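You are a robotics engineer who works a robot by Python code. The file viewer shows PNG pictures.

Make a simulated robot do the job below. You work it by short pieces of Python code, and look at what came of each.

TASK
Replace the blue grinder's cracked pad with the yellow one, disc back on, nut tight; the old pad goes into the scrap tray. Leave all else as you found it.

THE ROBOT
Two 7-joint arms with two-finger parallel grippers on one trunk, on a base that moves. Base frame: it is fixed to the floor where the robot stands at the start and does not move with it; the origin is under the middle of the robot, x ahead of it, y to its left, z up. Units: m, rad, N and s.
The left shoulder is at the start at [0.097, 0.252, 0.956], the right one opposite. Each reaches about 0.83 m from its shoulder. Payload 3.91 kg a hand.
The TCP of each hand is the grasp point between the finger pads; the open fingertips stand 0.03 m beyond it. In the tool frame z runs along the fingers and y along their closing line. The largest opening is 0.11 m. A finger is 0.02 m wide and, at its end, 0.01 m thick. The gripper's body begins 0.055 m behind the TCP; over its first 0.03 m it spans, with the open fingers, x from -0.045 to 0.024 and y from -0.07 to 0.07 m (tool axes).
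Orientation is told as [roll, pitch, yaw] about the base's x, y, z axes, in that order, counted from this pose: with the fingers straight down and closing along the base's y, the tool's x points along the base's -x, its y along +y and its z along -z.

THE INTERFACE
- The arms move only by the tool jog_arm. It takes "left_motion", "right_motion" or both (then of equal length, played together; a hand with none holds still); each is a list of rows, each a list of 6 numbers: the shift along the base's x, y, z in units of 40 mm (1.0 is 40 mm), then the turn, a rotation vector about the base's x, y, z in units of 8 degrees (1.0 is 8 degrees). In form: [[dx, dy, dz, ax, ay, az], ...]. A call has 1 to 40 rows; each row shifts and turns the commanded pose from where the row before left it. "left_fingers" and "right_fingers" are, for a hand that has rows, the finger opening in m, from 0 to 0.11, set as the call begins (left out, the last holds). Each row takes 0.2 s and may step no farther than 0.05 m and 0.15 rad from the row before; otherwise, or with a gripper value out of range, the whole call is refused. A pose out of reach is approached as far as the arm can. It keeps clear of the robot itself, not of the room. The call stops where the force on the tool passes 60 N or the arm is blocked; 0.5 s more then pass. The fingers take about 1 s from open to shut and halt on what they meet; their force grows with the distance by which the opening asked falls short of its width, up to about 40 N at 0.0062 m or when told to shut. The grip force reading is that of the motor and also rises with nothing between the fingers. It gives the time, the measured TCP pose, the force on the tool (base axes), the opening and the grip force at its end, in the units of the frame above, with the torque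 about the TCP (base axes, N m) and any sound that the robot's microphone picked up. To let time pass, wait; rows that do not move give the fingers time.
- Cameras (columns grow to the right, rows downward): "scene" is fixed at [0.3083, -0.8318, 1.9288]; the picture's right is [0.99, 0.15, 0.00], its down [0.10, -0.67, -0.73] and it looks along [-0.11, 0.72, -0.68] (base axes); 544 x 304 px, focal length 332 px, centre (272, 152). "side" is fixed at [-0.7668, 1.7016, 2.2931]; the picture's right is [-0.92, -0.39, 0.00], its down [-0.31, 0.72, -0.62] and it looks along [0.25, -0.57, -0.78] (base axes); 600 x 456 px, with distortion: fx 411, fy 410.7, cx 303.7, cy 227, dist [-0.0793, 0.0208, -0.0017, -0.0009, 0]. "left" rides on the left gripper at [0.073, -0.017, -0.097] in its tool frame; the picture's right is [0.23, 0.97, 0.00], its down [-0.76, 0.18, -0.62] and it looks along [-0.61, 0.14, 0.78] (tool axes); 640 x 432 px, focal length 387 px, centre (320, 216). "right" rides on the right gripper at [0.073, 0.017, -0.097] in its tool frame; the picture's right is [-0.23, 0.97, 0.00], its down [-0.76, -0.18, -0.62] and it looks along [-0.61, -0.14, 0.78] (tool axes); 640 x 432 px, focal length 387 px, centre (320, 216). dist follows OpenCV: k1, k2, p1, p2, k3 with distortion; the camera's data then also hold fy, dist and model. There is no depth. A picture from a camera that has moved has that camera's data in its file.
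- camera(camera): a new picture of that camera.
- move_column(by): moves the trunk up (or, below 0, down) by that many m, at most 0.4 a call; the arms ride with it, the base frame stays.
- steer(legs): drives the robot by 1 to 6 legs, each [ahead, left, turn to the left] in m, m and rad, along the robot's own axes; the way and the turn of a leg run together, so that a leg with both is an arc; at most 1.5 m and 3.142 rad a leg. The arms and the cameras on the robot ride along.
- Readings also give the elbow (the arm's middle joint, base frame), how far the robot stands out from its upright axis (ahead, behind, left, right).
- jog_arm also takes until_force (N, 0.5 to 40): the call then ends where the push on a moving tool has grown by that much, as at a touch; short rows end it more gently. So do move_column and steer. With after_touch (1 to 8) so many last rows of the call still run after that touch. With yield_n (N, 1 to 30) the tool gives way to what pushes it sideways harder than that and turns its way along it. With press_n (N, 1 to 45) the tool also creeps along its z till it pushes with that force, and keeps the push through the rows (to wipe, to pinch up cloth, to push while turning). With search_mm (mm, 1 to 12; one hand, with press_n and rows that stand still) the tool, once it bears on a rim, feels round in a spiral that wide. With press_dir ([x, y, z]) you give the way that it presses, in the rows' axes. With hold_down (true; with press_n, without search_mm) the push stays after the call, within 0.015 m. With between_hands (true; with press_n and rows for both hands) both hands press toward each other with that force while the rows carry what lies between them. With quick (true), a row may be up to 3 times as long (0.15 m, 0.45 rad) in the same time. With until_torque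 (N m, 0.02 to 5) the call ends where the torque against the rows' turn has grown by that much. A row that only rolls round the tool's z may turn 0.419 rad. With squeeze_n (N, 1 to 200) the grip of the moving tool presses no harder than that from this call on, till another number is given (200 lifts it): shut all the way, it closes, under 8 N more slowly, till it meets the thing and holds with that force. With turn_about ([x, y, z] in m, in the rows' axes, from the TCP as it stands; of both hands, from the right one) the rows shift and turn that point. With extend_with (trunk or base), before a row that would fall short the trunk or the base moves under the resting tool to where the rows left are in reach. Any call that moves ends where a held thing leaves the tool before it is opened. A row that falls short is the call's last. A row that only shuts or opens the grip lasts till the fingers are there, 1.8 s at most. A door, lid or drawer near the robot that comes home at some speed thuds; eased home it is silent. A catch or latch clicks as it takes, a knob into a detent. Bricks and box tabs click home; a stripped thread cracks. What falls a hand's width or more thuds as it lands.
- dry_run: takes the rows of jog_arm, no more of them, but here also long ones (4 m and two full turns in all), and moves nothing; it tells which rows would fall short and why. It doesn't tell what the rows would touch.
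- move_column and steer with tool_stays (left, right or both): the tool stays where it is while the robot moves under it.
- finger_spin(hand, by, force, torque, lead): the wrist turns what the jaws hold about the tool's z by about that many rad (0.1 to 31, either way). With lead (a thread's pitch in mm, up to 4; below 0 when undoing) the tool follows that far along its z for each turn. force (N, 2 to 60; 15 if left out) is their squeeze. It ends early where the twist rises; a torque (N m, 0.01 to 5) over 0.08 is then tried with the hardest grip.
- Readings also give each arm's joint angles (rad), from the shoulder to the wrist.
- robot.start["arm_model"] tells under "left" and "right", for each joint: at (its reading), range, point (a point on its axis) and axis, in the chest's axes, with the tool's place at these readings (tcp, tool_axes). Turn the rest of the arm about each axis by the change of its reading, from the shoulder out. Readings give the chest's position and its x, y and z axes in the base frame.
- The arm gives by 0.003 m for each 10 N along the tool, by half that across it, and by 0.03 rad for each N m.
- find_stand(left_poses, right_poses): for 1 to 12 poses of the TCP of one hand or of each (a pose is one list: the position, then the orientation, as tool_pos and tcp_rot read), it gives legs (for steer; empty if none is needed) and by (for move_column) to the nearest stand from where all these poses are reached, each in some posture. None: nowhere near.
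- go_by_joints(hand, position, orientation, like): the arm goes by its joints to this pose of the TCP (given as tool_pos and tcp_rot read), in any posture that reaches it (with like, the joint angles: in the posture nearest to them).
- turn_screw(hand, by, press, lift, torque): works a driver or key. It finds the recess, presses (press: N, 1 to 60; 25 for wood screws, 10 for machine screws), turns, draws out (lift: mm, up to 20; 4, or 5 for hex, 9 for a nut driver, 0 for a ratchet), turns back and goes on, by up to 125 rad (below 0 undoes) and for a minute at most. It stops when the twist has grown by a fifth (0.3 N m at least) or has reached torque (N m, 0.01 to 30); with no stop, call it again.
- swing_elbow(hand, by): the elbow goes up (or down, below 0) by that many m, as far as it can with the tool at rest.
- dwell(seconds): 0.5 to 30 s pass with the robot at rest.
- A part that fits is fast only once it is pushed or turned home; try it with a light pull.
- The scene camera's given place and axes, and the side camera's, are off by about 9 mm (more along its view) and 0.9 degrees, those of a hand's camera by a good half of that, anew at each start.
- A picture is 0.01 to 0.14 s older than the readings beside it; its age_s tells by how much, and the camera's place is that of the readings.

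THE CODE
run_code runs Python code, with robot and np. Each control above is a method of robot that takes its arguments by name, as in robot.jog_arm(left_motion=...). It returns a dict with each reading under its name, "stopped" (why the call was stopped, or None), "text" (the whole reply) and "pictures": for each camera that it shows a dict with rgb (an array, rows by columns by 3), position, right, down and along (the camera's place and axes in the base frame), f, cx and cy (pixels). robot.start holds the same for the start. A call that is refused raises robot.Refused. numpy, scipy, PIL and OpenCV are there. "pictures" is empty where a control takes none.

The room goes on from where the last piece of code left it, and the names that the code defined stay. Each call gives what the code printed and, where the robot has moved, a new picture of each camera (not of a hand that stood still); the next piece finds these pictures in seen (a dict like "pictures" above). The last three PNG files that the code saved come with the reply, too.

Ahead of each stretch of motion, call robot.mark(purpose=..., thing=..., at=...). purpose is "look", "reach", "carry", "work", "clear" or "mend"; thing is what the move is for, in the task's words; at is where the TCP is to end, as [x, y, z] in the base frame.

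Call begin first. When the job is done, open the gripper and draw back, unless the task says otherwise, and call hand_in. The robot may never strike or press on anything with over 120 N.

Request:
begin()

```text
The code runs in /workdir/runs/start0.
time_s: 0.0
left_tool_pos: [0.375, 0.4332, 0.9883]
left_tcp_rot: [0.0, 0.0, 0.001]
left_ft_force: [0.6, -0.6, 0.5]
left_moment: [0.0, 0.0, 0.02]
left_grip_width: 0.1102
left_gripper_force: 0.1
left_joint angles: [0.726, 1.873, 0.456, 1.993, 2.08, -1.887, 0.567]
left_elbow: [0.1191, 0.566, 1.0719]
right_tool_pos: [0.497, -0.048, 1.0574]
right_tcp_rot: [0.001, -0.001, 0.0]
right_ft_force: [0.5, 0.1, 0.7]
right_moment: [0.01, -0.03, -0.01]
right_grip_width: 0.11
right_gripper_force: 0.1
right_joint angles: [2.684, 0.237, -1.29, 1.368, -1.183, 2.011, -1.861]
right_elbow: [0.3936, -0.307, 1.1059]
trunk travel left (down, up): [-0.215, 0.3]
robot x, y, heading: [0.0005, -0.0014, 0.0]
stands out: [0.542, 0.323, 0.642, 0.376]
chest position: [0.0815, 0.0007, 0.9689]
chest axes: [[0.7866, 0.0, -0.6174], [0.0, 1.0, 0.0], [0.6174, 0.0, 0.7866]]
at 0 s; pictures: scene, right, left, side
```

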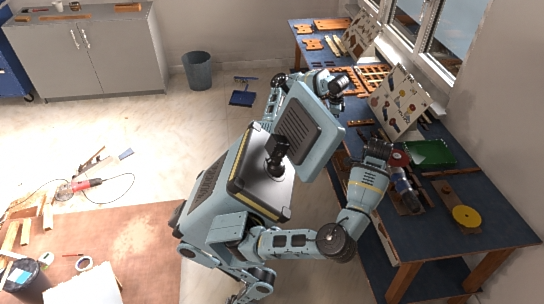

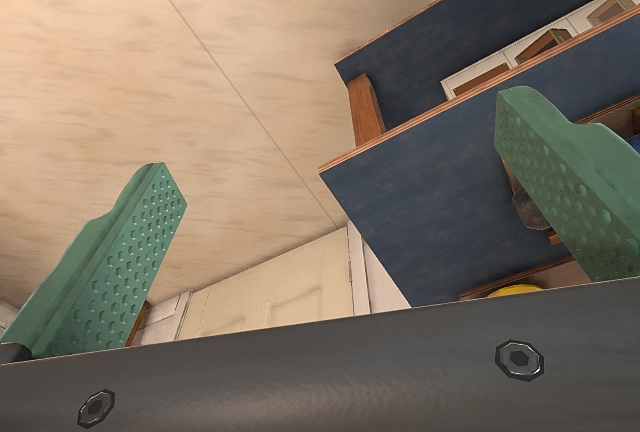

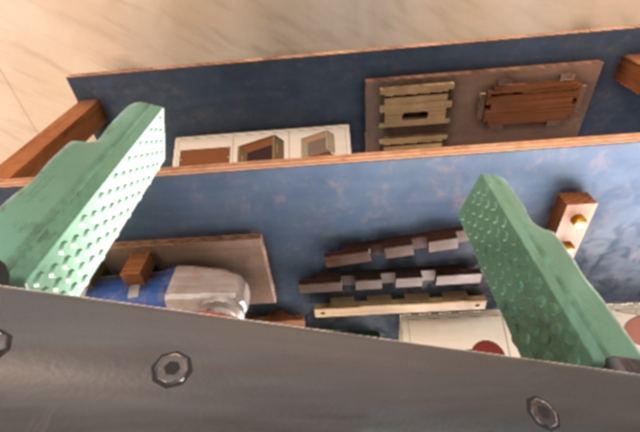

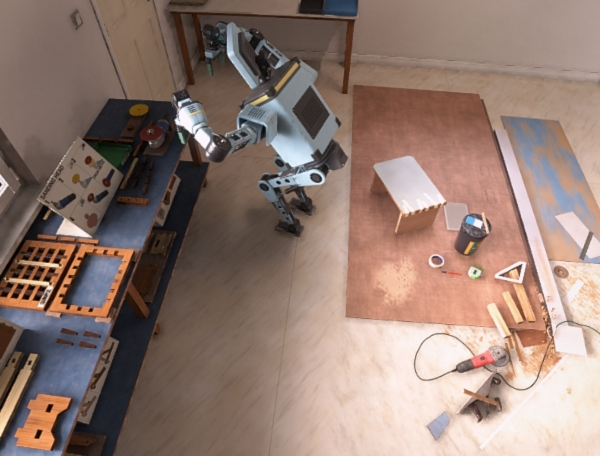

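```python
from PIL import Image
import os
S=robot.start
print(S.keys())
print(S['text'])
for k,p in S['pictures'].items():
    print(k,{a:b for a,b in p.items() if a!='rgb'})
print(S['arm_model'])
def crop(p,box,sc,name):
    im=Image.fromarray(p['rgb'] if isinstance(p,dict) else p).crop(box)
    im=im.resize((int(im.width*sc),int(im.height*sc)),Image.BICUBIC); im.save(name)
crop(S['pictures']['scene'],(330,50,544,270),5,'a.png')
crop(S['pictures']['side'],(20,80,220,260),5,'b.png')
```

```text
dict_keys(['stopped', 'text', 'time_s', 'left_tool_pos', 'left_tcp_rot', 'left_ft_force', 'left_moment', 'left_grip_width', 'left_gripper_force', 'left_joint angles', 'left_elbow', 'right_tool_pos', 'right_tcp_rot', 'right_ft_force', 'right_moment', 'right_grip_width', 'right_gripper_force', 'right_joint angles', 'right_elbow', 'trunk travel left (down, up)', 'robot x, y, heading', 'stands out', 'chest position', 'chest axes', 'pictures', 'arm_model'])
time_s: 0.0
left_tool_pos: [0.375, 0.4332, 0.9883]
left_tcp_rot: [0.0, 0.0, 0.001]
left_ft_force: [0.6, -0.6, 0.5]
left_moment: [0.0, 0.0, 0.02]
left_grip_width: 0.1102
left_gripper_force: 0.1
left_joint angles: [0.726, 1.873, 0.456, 1.993, 2.08, -1.887, 0.567]
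left_elbow: [0.1191, 0.566, 1.0719]
right_tool_pos: [0.497, -0.048, 1.0574]
right_tcp_rot: [0.001, -0.001, 0.0]
right_ft_force: [0.5, 0.1, 0.7]
right_moment: [0.01, -0.03, -0.01]
right_grip_width: 0.11
right_gripper_force: 0.1
right_joint angles: [2.684, 0.237, -1.29, 1.368, -1.183, 2.011, -1.861]
right_elbow: [0.3936, -0.307, 1.1059]
trunk travel left (down, up): [-0.215, 0.3]
robot x, y, heading: [0.0005, -0.0014, 0.0]
stands out: [0.542, 0.323, 0.642, 0.376]
chest position: [0.0815, 0.0007, 0.9689]
chest axes: [[0.7866, 0.0, -0.6174], [0.0, 1.0, 0.0], [0.6174, 0.0, 0.7866]]
scene {'position': array([ 0.3083, -0.8318,  1.9288]), 'right': array([0.9893, 0.1458, 0.    ]), 'down': array([ 0.0993, -0.6743, -0.7318]), 'along': array([-0.1067,  0.724 , -0.6816]), 'f': 331.6, 'cx': 272.0, 'cy': 152.0, 'age_s': 0.034}
right {'position': array([ 0.4224, -0.0309,  1.1537]), 'right': array([ 0.226 ,  0.9741, -0.0017]), 'down': array([ 0.7621, -0.1758,  0.6231]), 'along': array([ 0.6068, -0.1421, -0.7821]), 'f': 386.8, 'cx': 320.0, 'cy': 216.0, 'age_s': 0.031}
left {'position': array([0.3009, 0.4166, 1.0847]), 'right': array([-0.2276,  0.9737,  0.0018]), 'down': array([0.7614, 0.1767, 0.6238]), 'along': array([ 0.6071,  0.1434, -0.7816]), 'f': 386.8, 'cx': 320.0, 'cy': 216.0, 'age_s': 0.033}
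side {'position': array([-0.7668,  1.7016,  2.2931]), 'right': array([-0.9189, -0.3946,  0.    ]), 'down': array([-0.3091,  0.7198, -0.6216]), 'along': array([ 0.2452, -0.5711, -0.7834]), 'f': 411.0, 'cx': 303.7, 'cy': 227.0, 'fy': 410.7, 'dist': array([-0.0793,  0.0208, -0.0017, -0.0009,  0.    ]), 'model': 'radial', 'age_s': 0.031}
{'left': {'at': [0.72623, 1.87256, 0.45536, 1.99299, 2.08131, -1.88653, 0.56776], 'range': [[-1.15192, 2.96706], [-0.40143, 2.56563], [-2.56563, 2.56563], [0.03491, 2.51327], [-2.86234, 2.86234], [-2.00713, 2.00713], [-3.00197, 3.00197]], 'point': [[0.02, 0.182, 0.0], [0.02, 0.252, 0.0], [0.0003, 0.3473, 0.0222], [-0.0339, 0.5658, 0.1013], [0.0087, 0.5402, 0.1912], [0.1004, 0.4335, 0.3457], [0.1344, 0.4336, 0.3024]], 'axis': [[0.0, -1.0, 0.0], [0.7477, 0.0, 0.664], [0.1974, -0.9548, -0.2223], [0.8982, 0.267, -0.3491], [-0.4391, 0.5105, -0.7393], [-0.4222, -0.8436, -0.3318], [-0.6175, -0.0003, 0.7866]], 'slides': [False, False, False, False, False, False, False], 'tcp': [0.2177, 0.4336, 0.1962], 'tool_axes': [[-0.7866, -0.001, -0.6175], [-0.001, 1.0, -0.0003], [0.6175, 0.0003, -0.7866]]}, 'right': {'at': [2.68432, 0.23667, -1.2898, 1.36781, -1.18386, 2.00992, -1.86035], 'range': [[-1.15192, 2.96706], [-0.40143, 2.56563], [-2.56563, 2.56563], [0.03491, 2.51327], [-2.86234, 2.86234], [-2.00713, 2.00713], [-3.00197, 3.00197]], 'point': [[0.02, -0.182, 0.0], [0.02, -0.252, 0.0], [0.0628, -0.2754, 0.0871], [0.1583, -0.302, 0.3], [0.166, -0.2293, 0.3722], [0.1535, -0.048, 0.4754], [0.1875, -0.048, 0.4321]], 'axis': [[0.0, -1.0, 0.0], [0.8973, 0.0, -0.4415], [0.4292, -0.2345, 0.8723], [-0.8908, -0.2697, 0.3658], [-0.0599, 0.8676, 0.4937], [-0.7533, 0.2852, -0.5926], [0.6183, -0.0001, -0.786]], 'slides': [False, False, False, False, False, False, False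], 'tcp': [0.2709, -0.0481, 0.326], 'tool_axes': [[-0.786, -0.0003, -0.6183], [-0.0002, 1.0, -0.0003], [0.6183, -0.0001, -0.786]]}}
at 0 s; pictures: a.png, b.png
```

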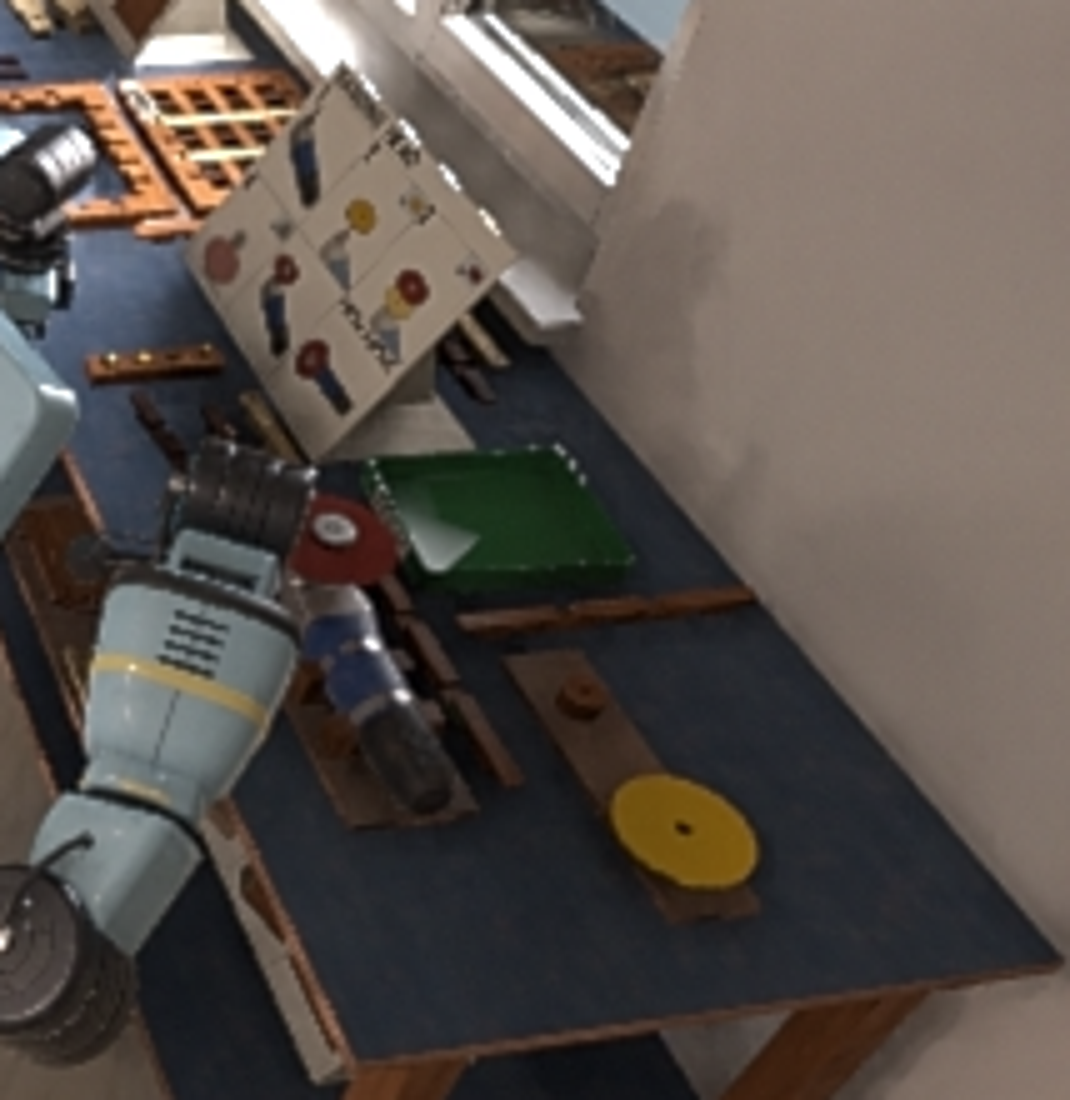

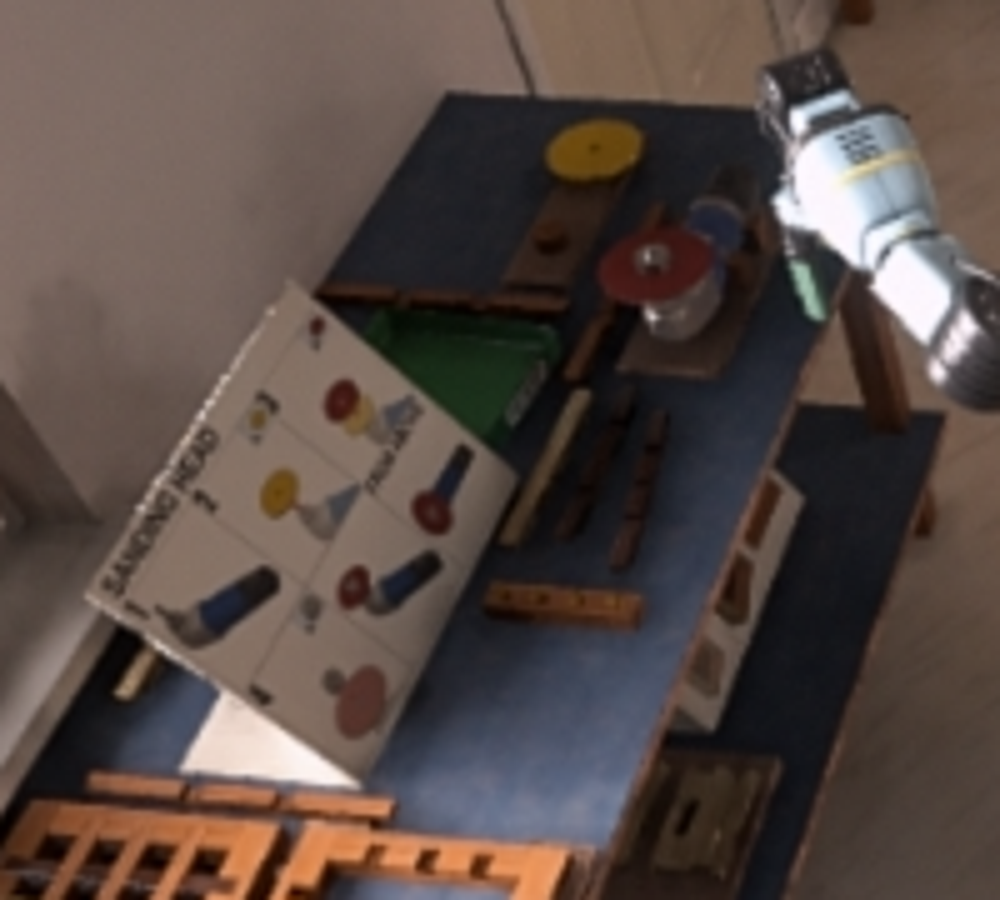

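```python
import cv2
from scipy.spatial.transform import Rotation as Rot
def ray(p,u,v):
    if 'dist' in p:
        K=np.array([[p['f'],0,p['cx']],[0,p['fy'],p['cy']],[0,0,1]])
        x,y=cv2.undistortPoints(np.array([[[u,v]]],float),K,np.array(p['dist'],float))[0,0]
    else:
        x,y=(u-p['cx'])/p['f'],(v-p['cy'])/p['f']
    d=np.array(p['along'])+x*np.array(p['right'])+y*np.array(p['down'])
    return np.array(p['position']),d/np.linalg.norm(d)
def proj(p,X):
    X=np.atleast_2d(np.array(X,float))-p['position']
    c=np.stack([X@p['right'],X@p['down'],X@p['along']],1)
    if 'dist' in p:
        K=np.array([[p['f'],0,p['cx']],[0,p['fy'],p['cy']],[0,0,1]])
        return cv2.projectPoints(c,np.zeros(3),np.zeros(3),K,np.array(p['dist'],float))[0][:,0]
    return np.stack([p['cx']+p['f']*c[:,0]/c[:,2],p['cy']+p['f']*c[:,1]/c[:,2]],1)
def tri(*obs):
    A=np.zeros((3,3));b=np.zeros(3);rs=[ray(*o) for o in obs]
    for o,d in rs:
        M=np.eye(3)-np.outer(d,d);A+=M;b+=M@o
    X=np.linalg.solve(A,b)
    return X.round(4),[round(float(np.linalg.norm(np.cross(X-o,d))),4) for o,d in rs]
def onz(p,u,v,z):
    o,d=ray(p,u,v);return (o+d*(z-o[2])/d[2]).round(4)
P=S['pictures']
sc=lambda x,y:(P['scene'],330+x/5,50+y/5)
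sd=lambda x,y:(P['side'],20+x/5,80+y/5)
for n,a,b in [('nut',(335,527),(652,255)),('yellow',(683,828),(595,148)),('peg',(582,690),(550,232)),('corner far',(1062,962),(447,93)),('card br',(318,462),(517,472)),('card tr',(517,257),(291,282)),('card tl',(342,62),(86,597)),('card bl',(185,250),(362,785))]:
    print(n,tri(sc(*a),sd(*b)))
def avg(cam,n=8):
    ps=[robot.camera(camera=cam)['pictures'][cam] for i in range(n)]
    p=dict(ps[-1]);p['rgb']=np.mean([q['rgb'].astype(float) for q in ps],0).round().astype(np.uint8);return p
A0=avg('scene');B0=avg('side')
crop(A0,(360,125,500,245),8,'a.png')
crop(B0,(90,90,190,180),10,'b.png')
Image.fromarray(P['left']['rgb']).rotate(180).resize((1280,864),Image.BICUBIC).save('c.png')
```

```text
nut (array([0.7266, 0.369 , 0.8601]), [0.0039, 0.0039])
yellow (array([1.0157, 0.1372, 0.7663]), [0.0091, 0.0091])
peg (array([0.9676, 0.2903, 0.7616]), [0.0077, 0.0077])
corner far (array([1.3175, 0.077 , 0.728 ]), [0.0145, 0.0145])
card br (array([0.7708, 0.6163, 0.7317]), [0.0036, 0.0036])
card tr (array([0.9119, 0.6642, 0.9853]), [0.0073, 0.0073])
card tl (array([0.792 , 1.068 , 0.9762]), [0.004, 0.004])
card bl (array([0.6494, 1.0211, 0.722 ]), [0.0022, 0.0022])
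at 0 s; pictures: a.png, b.png, c.png
```

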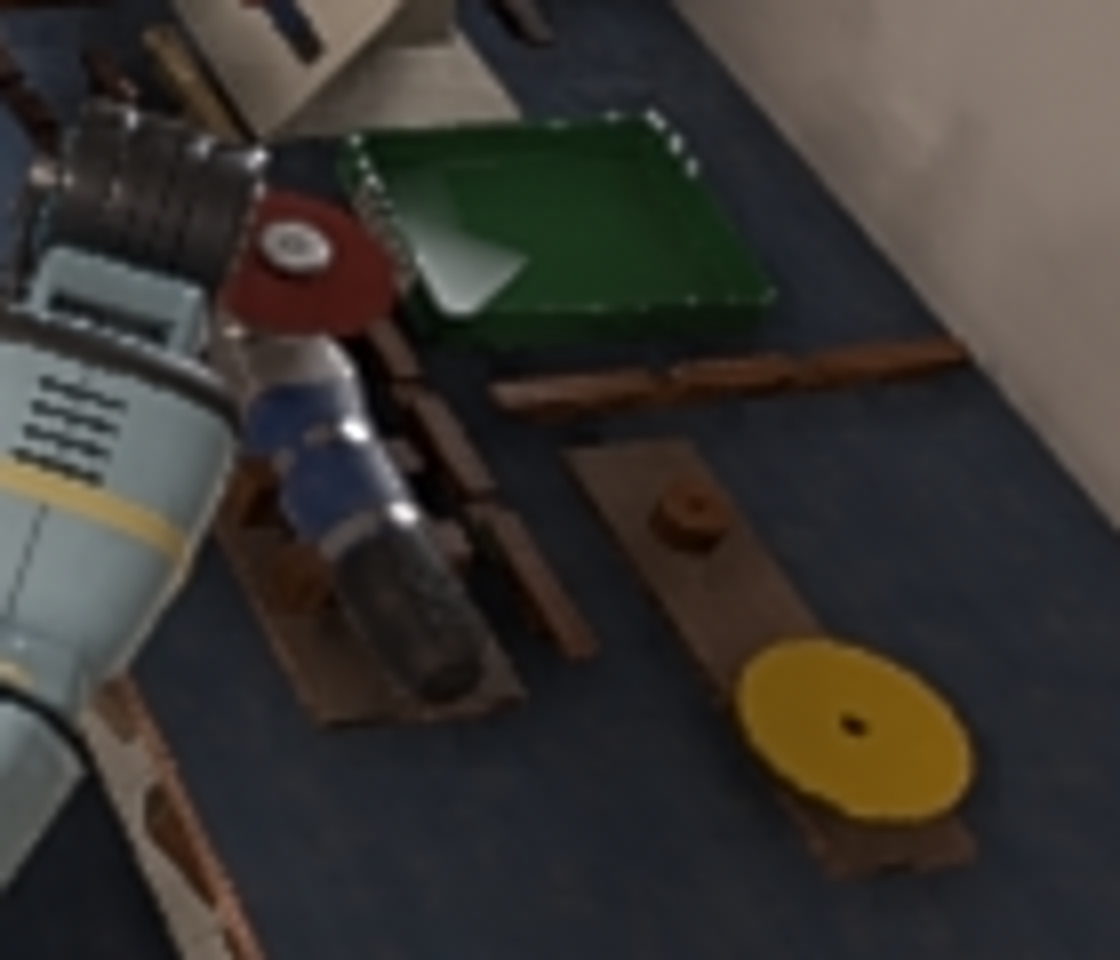

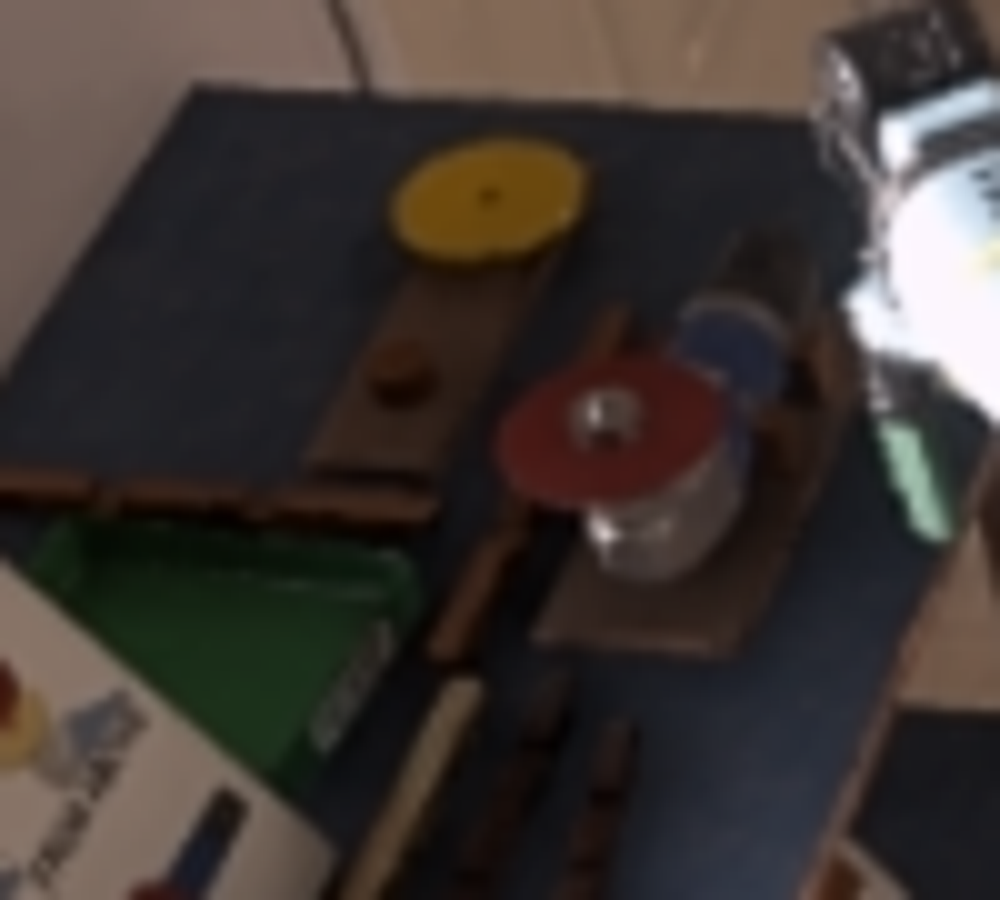

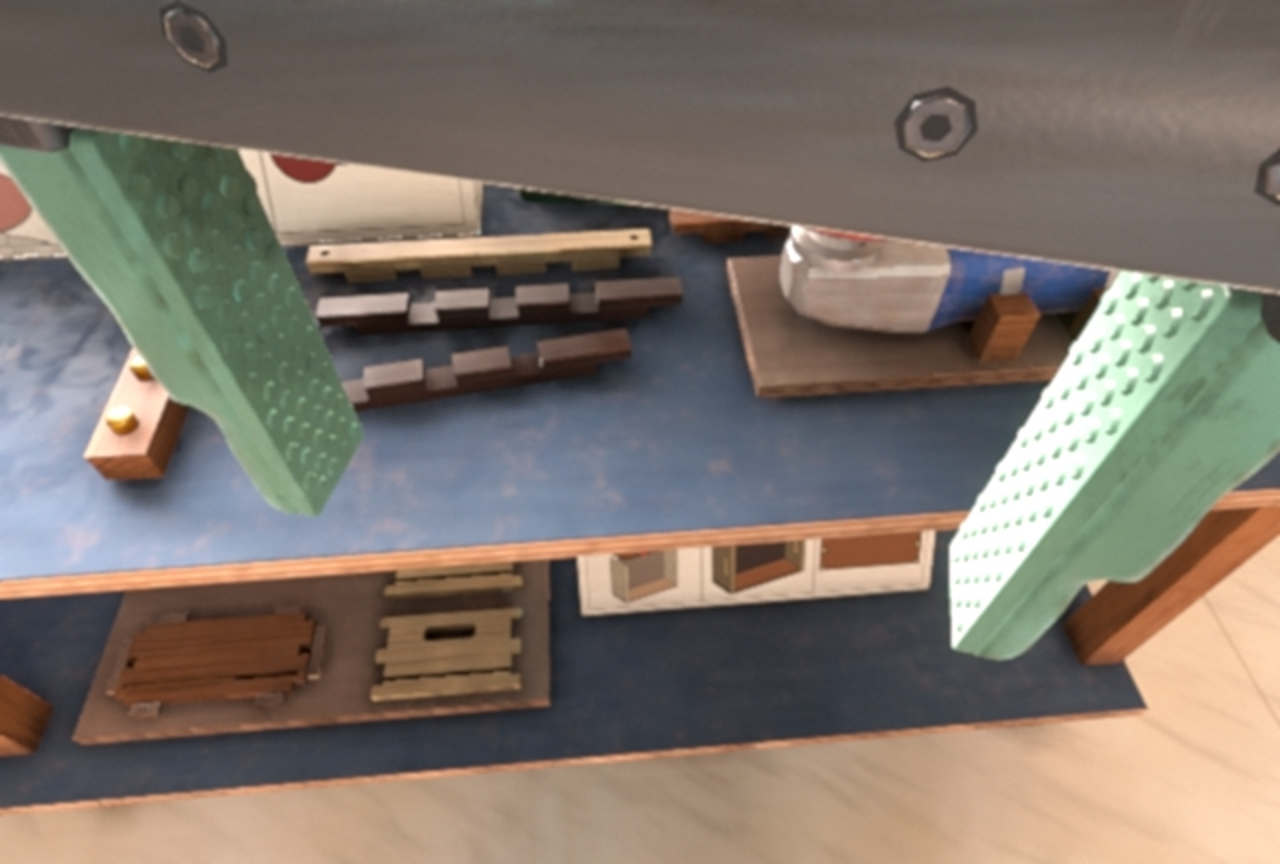

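```python
def ortho(p,z,x0,x1,y0,y1,res=0.001,grid=0.05):
    xs=np.arange(x1,x0,-res);ys=np.arange(y1,y0,-res)
    X,Y=np.meshgrid(xs,ys,indexing='ij')
    uv=proj(p,np.stack([X.ravel(),Y.ravel(),np.full(X.size,z)],1)).reshape(*X.shape,2).astype(np.float32)
    im=cv2.remap(p['rgb'],uv[...,0]-.5,uv[...,1]-.5,cv2.INTER_CUBIC).copy()
    if grid:
        for x in np.arange(np.ceil(x0/grid)*grid,x1,grid):
            r=int(round((x1-x)/res));cv2.putText(im,'%.3g'%x,(0,r),0,0.4,(0,255,255))
            for y in np.arange(np.ceil(y0/grid)*grid,y1,grid):
                c=int(round((y1-y)/res));cv2.drawMarker(im,(c,r),(0,255,255),0,5)
        for y in np.arange(np.ceil(y0/grid)*grid,y1,grid):
            c=int(round((y1-y)/res));cv2.putText(im,'%.3g'%y,(c,12),0,0.4,(0,255,255))
    return im
def gam(im,g=0.6): return (255*(im/255.)**g).astype(np.uint8)
Image.fromarray(gam(np.hstack([ortho(A0,0.727,0.45,1.35,-0.2,0.8,0.0012,0.1),ortho(B0,0.727,0.45,1.35,-0.2,0.8,0.0012,0.1)]))).save('a.png')
Image.fromarray(gam(np.vstack([np.hstack([ortho(q,0.766,0.9,1.12,0.03,0.25,0.0005,0.02) for q in (A0,B0)]),np.hstack([ortho(q,0.845,0.62,0.84,0.26,0.48,0.0005,0.02)[:,:440] for q in (A0,B0)])]))).save('b.png')
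outs=[]
for p,pts in [(A0,[sc(342,62),sc(517,257),sc(318,462),sc(185,250)]),(B0,[sd(86,597),sd(291,282),sd(517,472),sd(362,785)])]:
    H=cv2.getPerspectiveTransform(np.float32([q[1:] for q in pts])-.5,np.float32([[0,0],[840,0],[840,600],[0,600]]))
    outs.append(cv2.warpPerspective(p['rgb'],H,(840,600),flags=cv2.INTER_CUBIC))
Image.fromarray(gam(np.vstack(outs))).save('c.png')
```

```text
at 0 s; pictures: a.png, b.png, c.png
```

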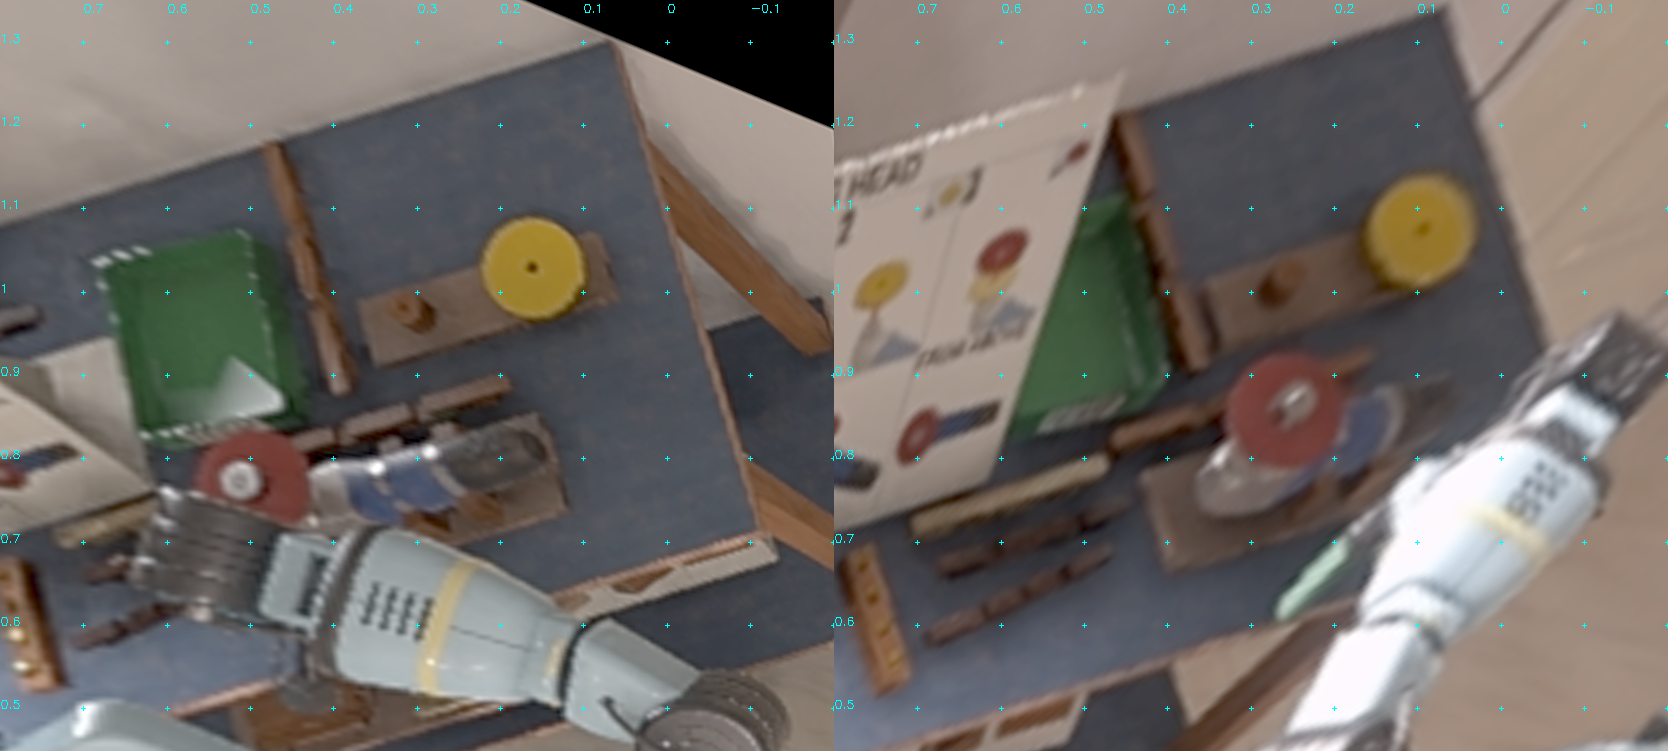

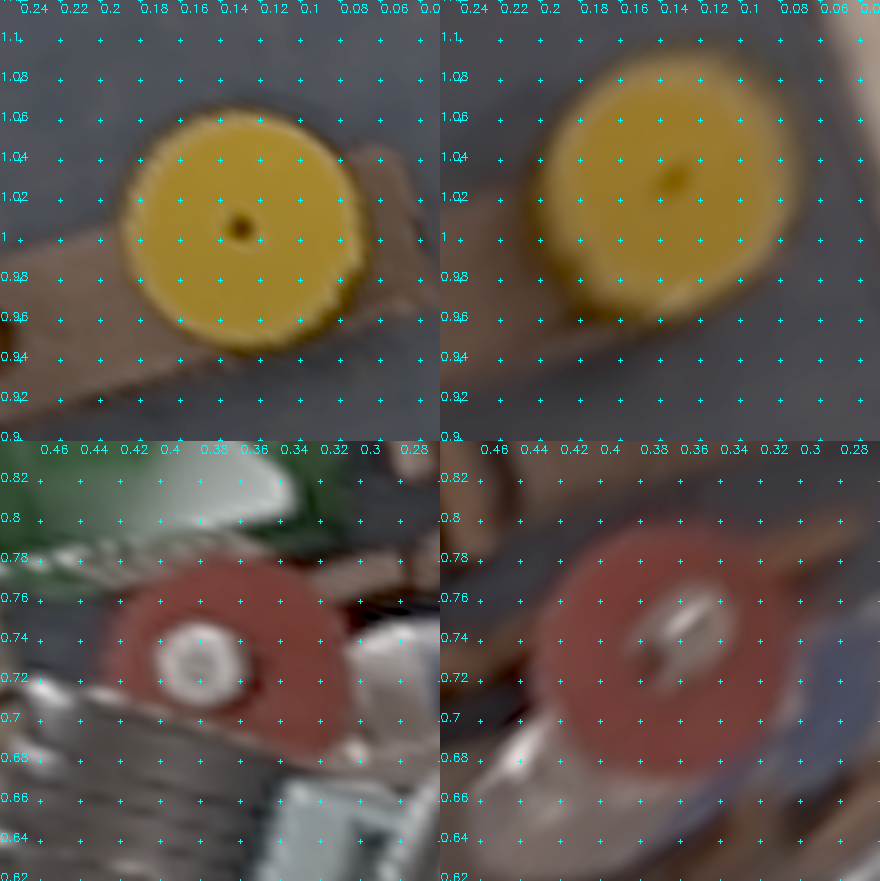

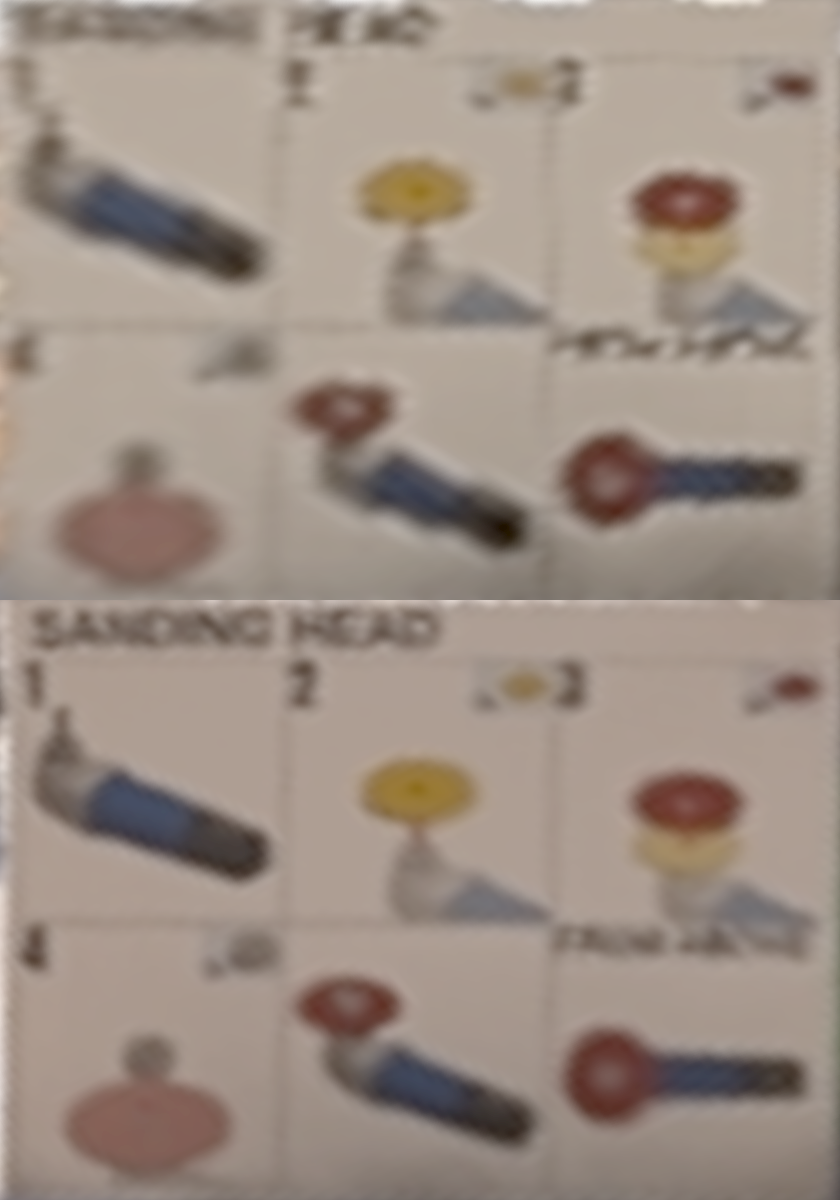

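```python
crop(B0,(160,10,360,250),4.5,'a.png')
crop(A0,(160,55,420,304),4,'b.png')
def ony(p,u,v,y):
    o,d=ray(p,u,v);return (o+d*(y-o[1])/d[1]).round(3)
print('knee',ony(B0,259,184,0.13),ony(A0,274,283,-0.13))
print('toe',onz(B0,274,226,0.0))
for q in [(A0,399,262),(A0,343,141),(B0,191,135),(B0,133,250)]:
    print(onz(*q,0.727))
Lp=P['left']
for uv in [(640-0/2,432-582/2),(640-940/2,432-514/2)]:
    print(onz(Lp,*uv,0.727))
print('board corners', onz(Lp,640-757/2,432-386/2,0.739), onz(Lp,640-727/2,432-259/2,0.739))
print(tri((Lp,640-757/2,432-386/2),(B0,90+740/10,90+648/10)),tri((Lp,640-727/2,432-259/2),(B0,90+533/10,90+637/10)))
```

```text
knee [0.217 0.13  0.423] [ 0.214 -0.13   0.443]
toe [0.1493 0.1052 0.    ]
[ 0.705  -0.1087  0.727 ]
[0.4945 0.5899 0.727 ]
[0.6188 0.1808 0.727 ]
[0.4077 1.0054 0.727 ]
[0.4085 0.7797 0.727 ]
[0.56  0.31  0.727]
board corners [0.6197 0.4197 0.739 ] [0.7331 0.4561 0.739 ]
(array([0.6247, 0.4196, 0.7523]), [0.0127, 0.0127]) (array([0.7475, 0.4543, 0.7442]), [0.0133, 0.0133])
at 0 s; pictures: a.png, b.png
```

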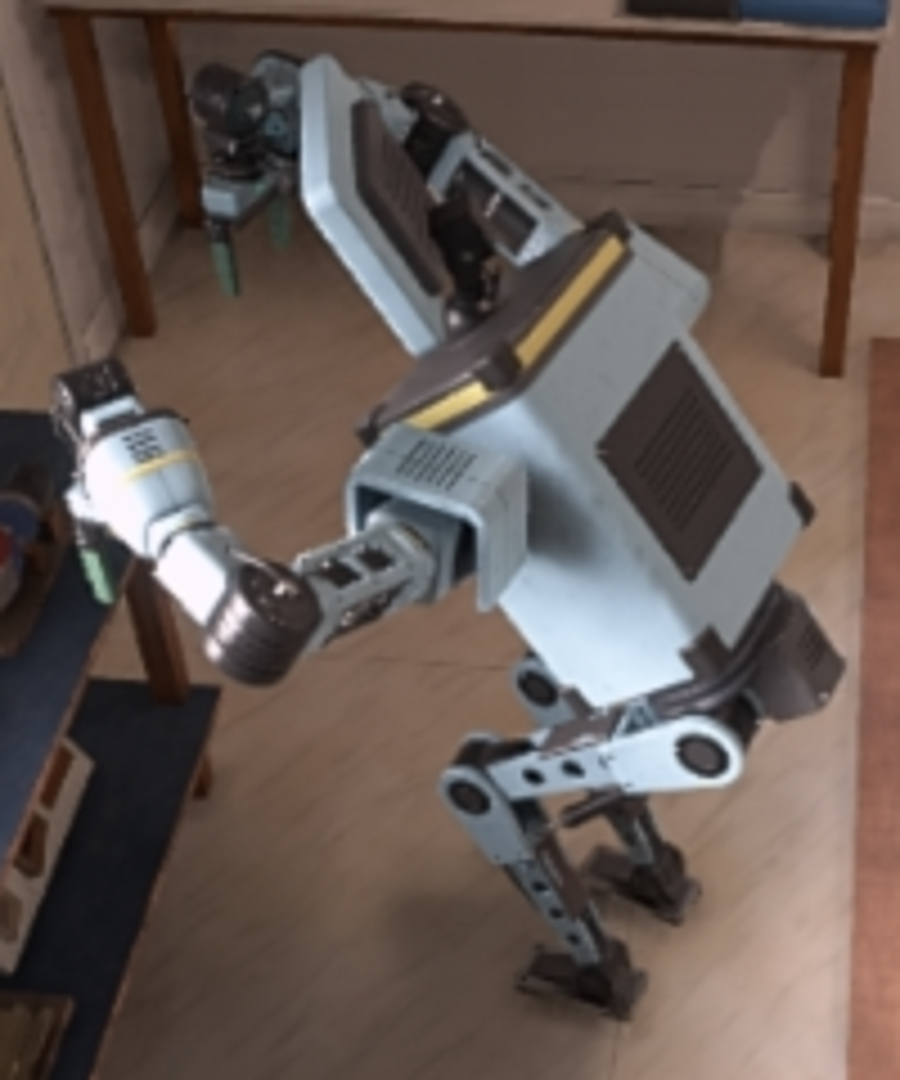

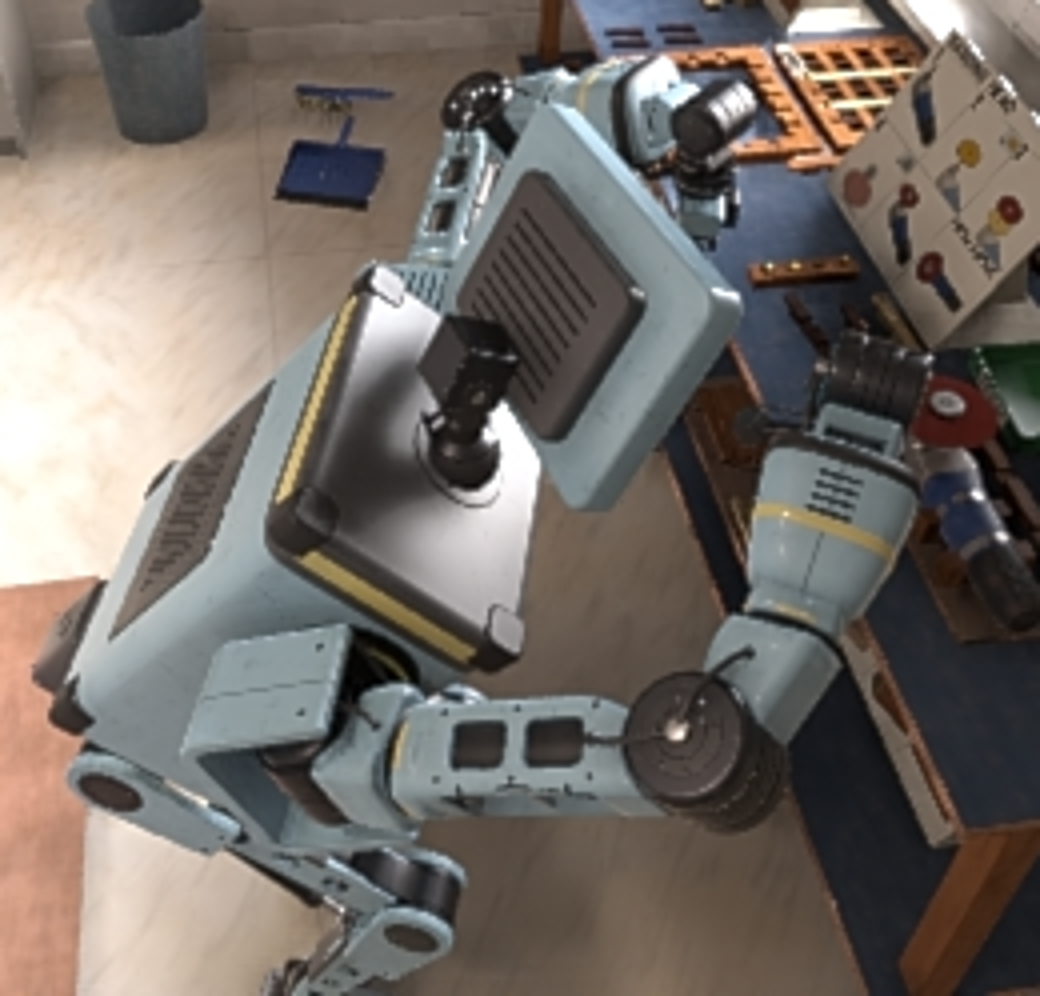

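```python
Rp=P['right']
print('shelf corner',tri((B0,208.9,162.7),(Lp,67.5,78),(Rp,335,64)),tri((Lp,67.5,78),(Rp,335,64)))
print('bench corner',tri((A0,401,262),(Rp,319.5,173)))
TH=np.radians(16.8)
nU=np.array([np.cos(TH),np.sin(TH),0]);nV=np.array([-np.sin(TH),np.cos(TH),0]);nZ=np.array([0,0,1.])
def uv(X): X=np.array(X);return np.array([X@nU,X@nV,X[2]]).round(4)
def W(u,v,z): return u*nU+v*nV+z*nZ
print(uv(tri((Lp,67.5,78),(Rp,335,64))[0]),uv(tri((A0,401,262),(Rp,319.5,173))[0]))
R0=np.diag([-1.,1,-1])
def rpy2R(r): return Rot.from_euler('xyz',r).as_matrix()@R0
def R2rpy(R): return Rot.from_matrix(R@R0.T).as_euler('xyz')
AM=S['arm_model']
def fk(h,q,cp=None,cR=None):
    m=AM[h];R=np.eye(3);t=np.zeros(3);pts=[];axs=[]
    for i in range(7):
        p=np.array(m['point'][i]);a=np.array(m['axis'][i]);a=a/np.linalg.norm(a)
        pts.append(R@p+t);axs.append(R@a)
        Ri=cv2.Rodrigues(a*(q[i]-m['at'][i]))[0]
        t=R@(p-Ri@p)+t;R=R@Ri
    T=R@np.array(m['tcp'])+t;RT=R@np.array(m['tool_axes']).T
    pts=np.array(pts);axs=np.array(axs)
    if cp is not None: return cR@T+cp,cR@RT,pts@cR.T+cp,axs@cR.T
    return T,RT,pts,axs
def chest(r): return np.array(r['chest position']),np.array(r['chest axes']).T
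for h in ('left','right'):
    T,RT,pts,_=fk(h,S[h+'_joint angles'],*chest(S));print(T.round(3),RT.round(2),pts.round(3))
```

```text
shelf corner (array([ 0.7096, -0.0508,  0.2595]), [0.0219, 0.0132, 0.0158]) (array([ 0.7136, -0.0619,  0.2195]), [0.0037, 0.0037])
bench corner (array([ 0.7134, -0.095 ,  0.6967]), [0.0097, 0.0097])
[ 0.6653 -0.2655  0.2195] [ 0.6555 -0.2971  0.6967]
[0.374 0.434 0.989] [[-1. -0.  0.]
 [-0.  1.  0.]
 [-0.  0. -1.]] [[0.097 0.183 0.957]
 [0.097 0.253 0.957]
 [0.095 0.348 0.986]
 [0.117 0.566 1.07 ]
 [0.206 0.541 1.114]
 [0.374 0.434 1.179]
 [0.374 0.434 1.124]]
[ 0.496 -0.048  1.058] [[-1. -0. -0.]
 [-0.  1. -0.]
 [ 0. -0. -1.]] [[ 0.097 -0.181  0.957]
 [ 0.097 -0.251  0.957]
 [ 0.185 -0.275  0.999]
 [ 0.391 -0.301  1.107]
 [ 0.442 -0.229  1.159]
 [ 0.496 -0.047  1.248]
 [ 0.496 -0.047  1.193]]
at 0 s; pictures: none, as the robot has not moved
```

```python
robot.mark(purpose="reach",thing="the blue grinder's nut",at=W(0.725,0.493,0.988).round(3).tolist())
r=robot.steer(legs=[[0.338,0.111,float(TH)]])
print(r['text'])
```

```text
time_s: 2.6
left_tool_pos: [0.5565, 0.6828, 0.9879]
left_tcp_rot: [0.0, 0.0, 0.296]
left_ft_force: [0.0, 0.2, -0.3]
left_moment: [-0.02, 0.05, 0.0]
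left_grip_width: 0.1102
left_gripper_force: 0.0
left_joint angles: [0.726, 1.873, 0.456, 1.993, 2.08, -1.887, 0.567]
left_elbow: [0.2679, 0.7356, 1.0708]
right_tool_pos: [0.8105, 0.2566, 1.0579]
right_tcp_rot: [0.001, -0.003, 0.295]
right_ft_force: [-0.2, 0.7, -0.6]
right_moment: [0.0, 0.02, 0.02]
right_grip_width: 0.11
right_gripper_force: 0.1
right_joint angles: [2.684, 0.237, -1.29, 1.368, -1.183, 2.009, -1.861]
right_elbow: [0.7843, -0.0141, 1.1042]
trunk travel left (down, up): [-0.215, 0.3]
robot x, y, heading: [0.3229, 0.159, 0.291]
stands out: [0.542, 0.323, 0.642, 0.376]
chest position: [0.4009, 0.183, 0.9687]
chest axes: [[0.7527, 0.2278, -0.6177], [-0.2899, 0.9571, -0.0002], [0.5912, 0.1792, 0.7864]]
at 3 s; pictures: scene, right, left, side
```

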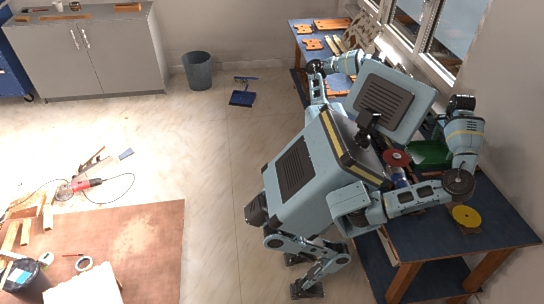

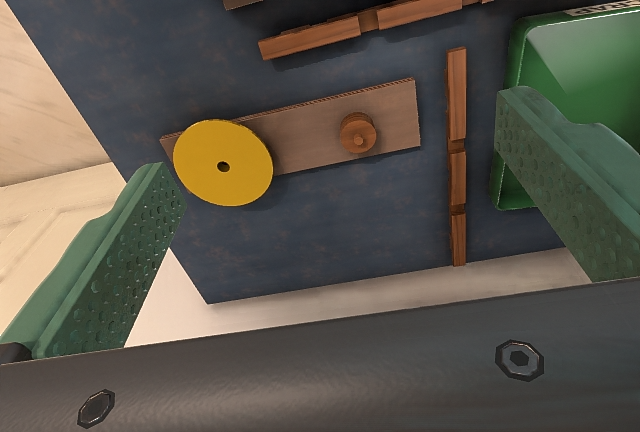

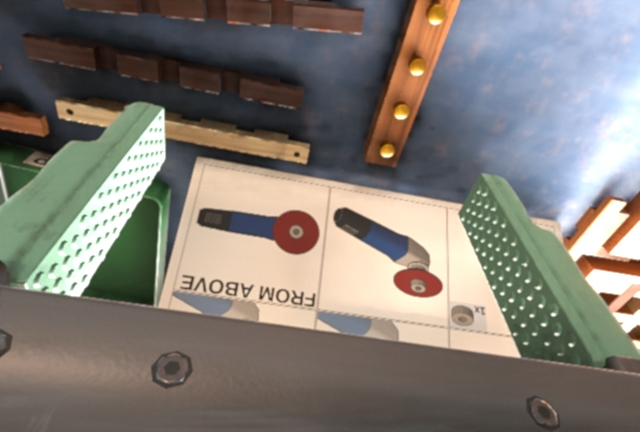

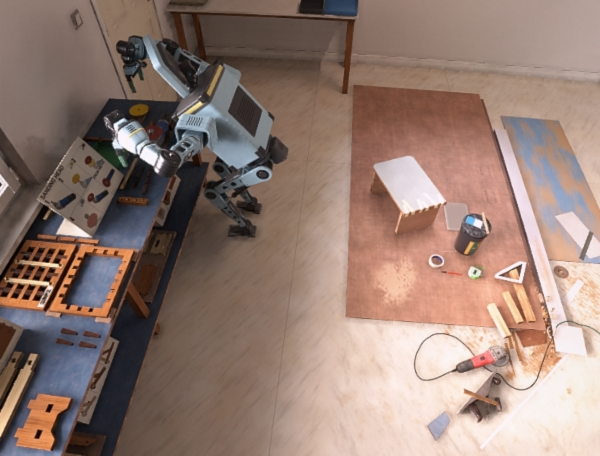

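```python
R1=avg('right',4);L1=avg('left',4);A1=avg('scene');B1=avg('side')
crop(R1,(150,60,430,230),5,'a.png')
Image.fromarray(L1['rgb']).crop((180,180,500,350)).rotate(180).resize((1600,850),Image.BICUBIC).save('b.png')
crop(A1,(365,135,435,205),12,'c.png')
for n,a,b in [('yellow',(223,166.5),(466.6,215.6)),('pegtop',(359,142),(447.5,187))]:
    X,e=tri((R1,*a),(A1,*b));print(n,X,e,uv(X))
print(tri((R1,207,304),(A1,542.4,242.4)))
```

```text
yellow [1.0089 0.1477 0.739 ] [0.0111, 0.0111] [ 1.0085 -0.1502  0.739 ]
pegtop [0.968  0.3142 0.7325] [0.0123, 0.0123] [1.0175 0.021  0.7325]
(array([1.3184, 0.0845, 0.7015]), [0.0021, 0.0021])
at 3 s; pictures: a.png, b.png, c.png
```

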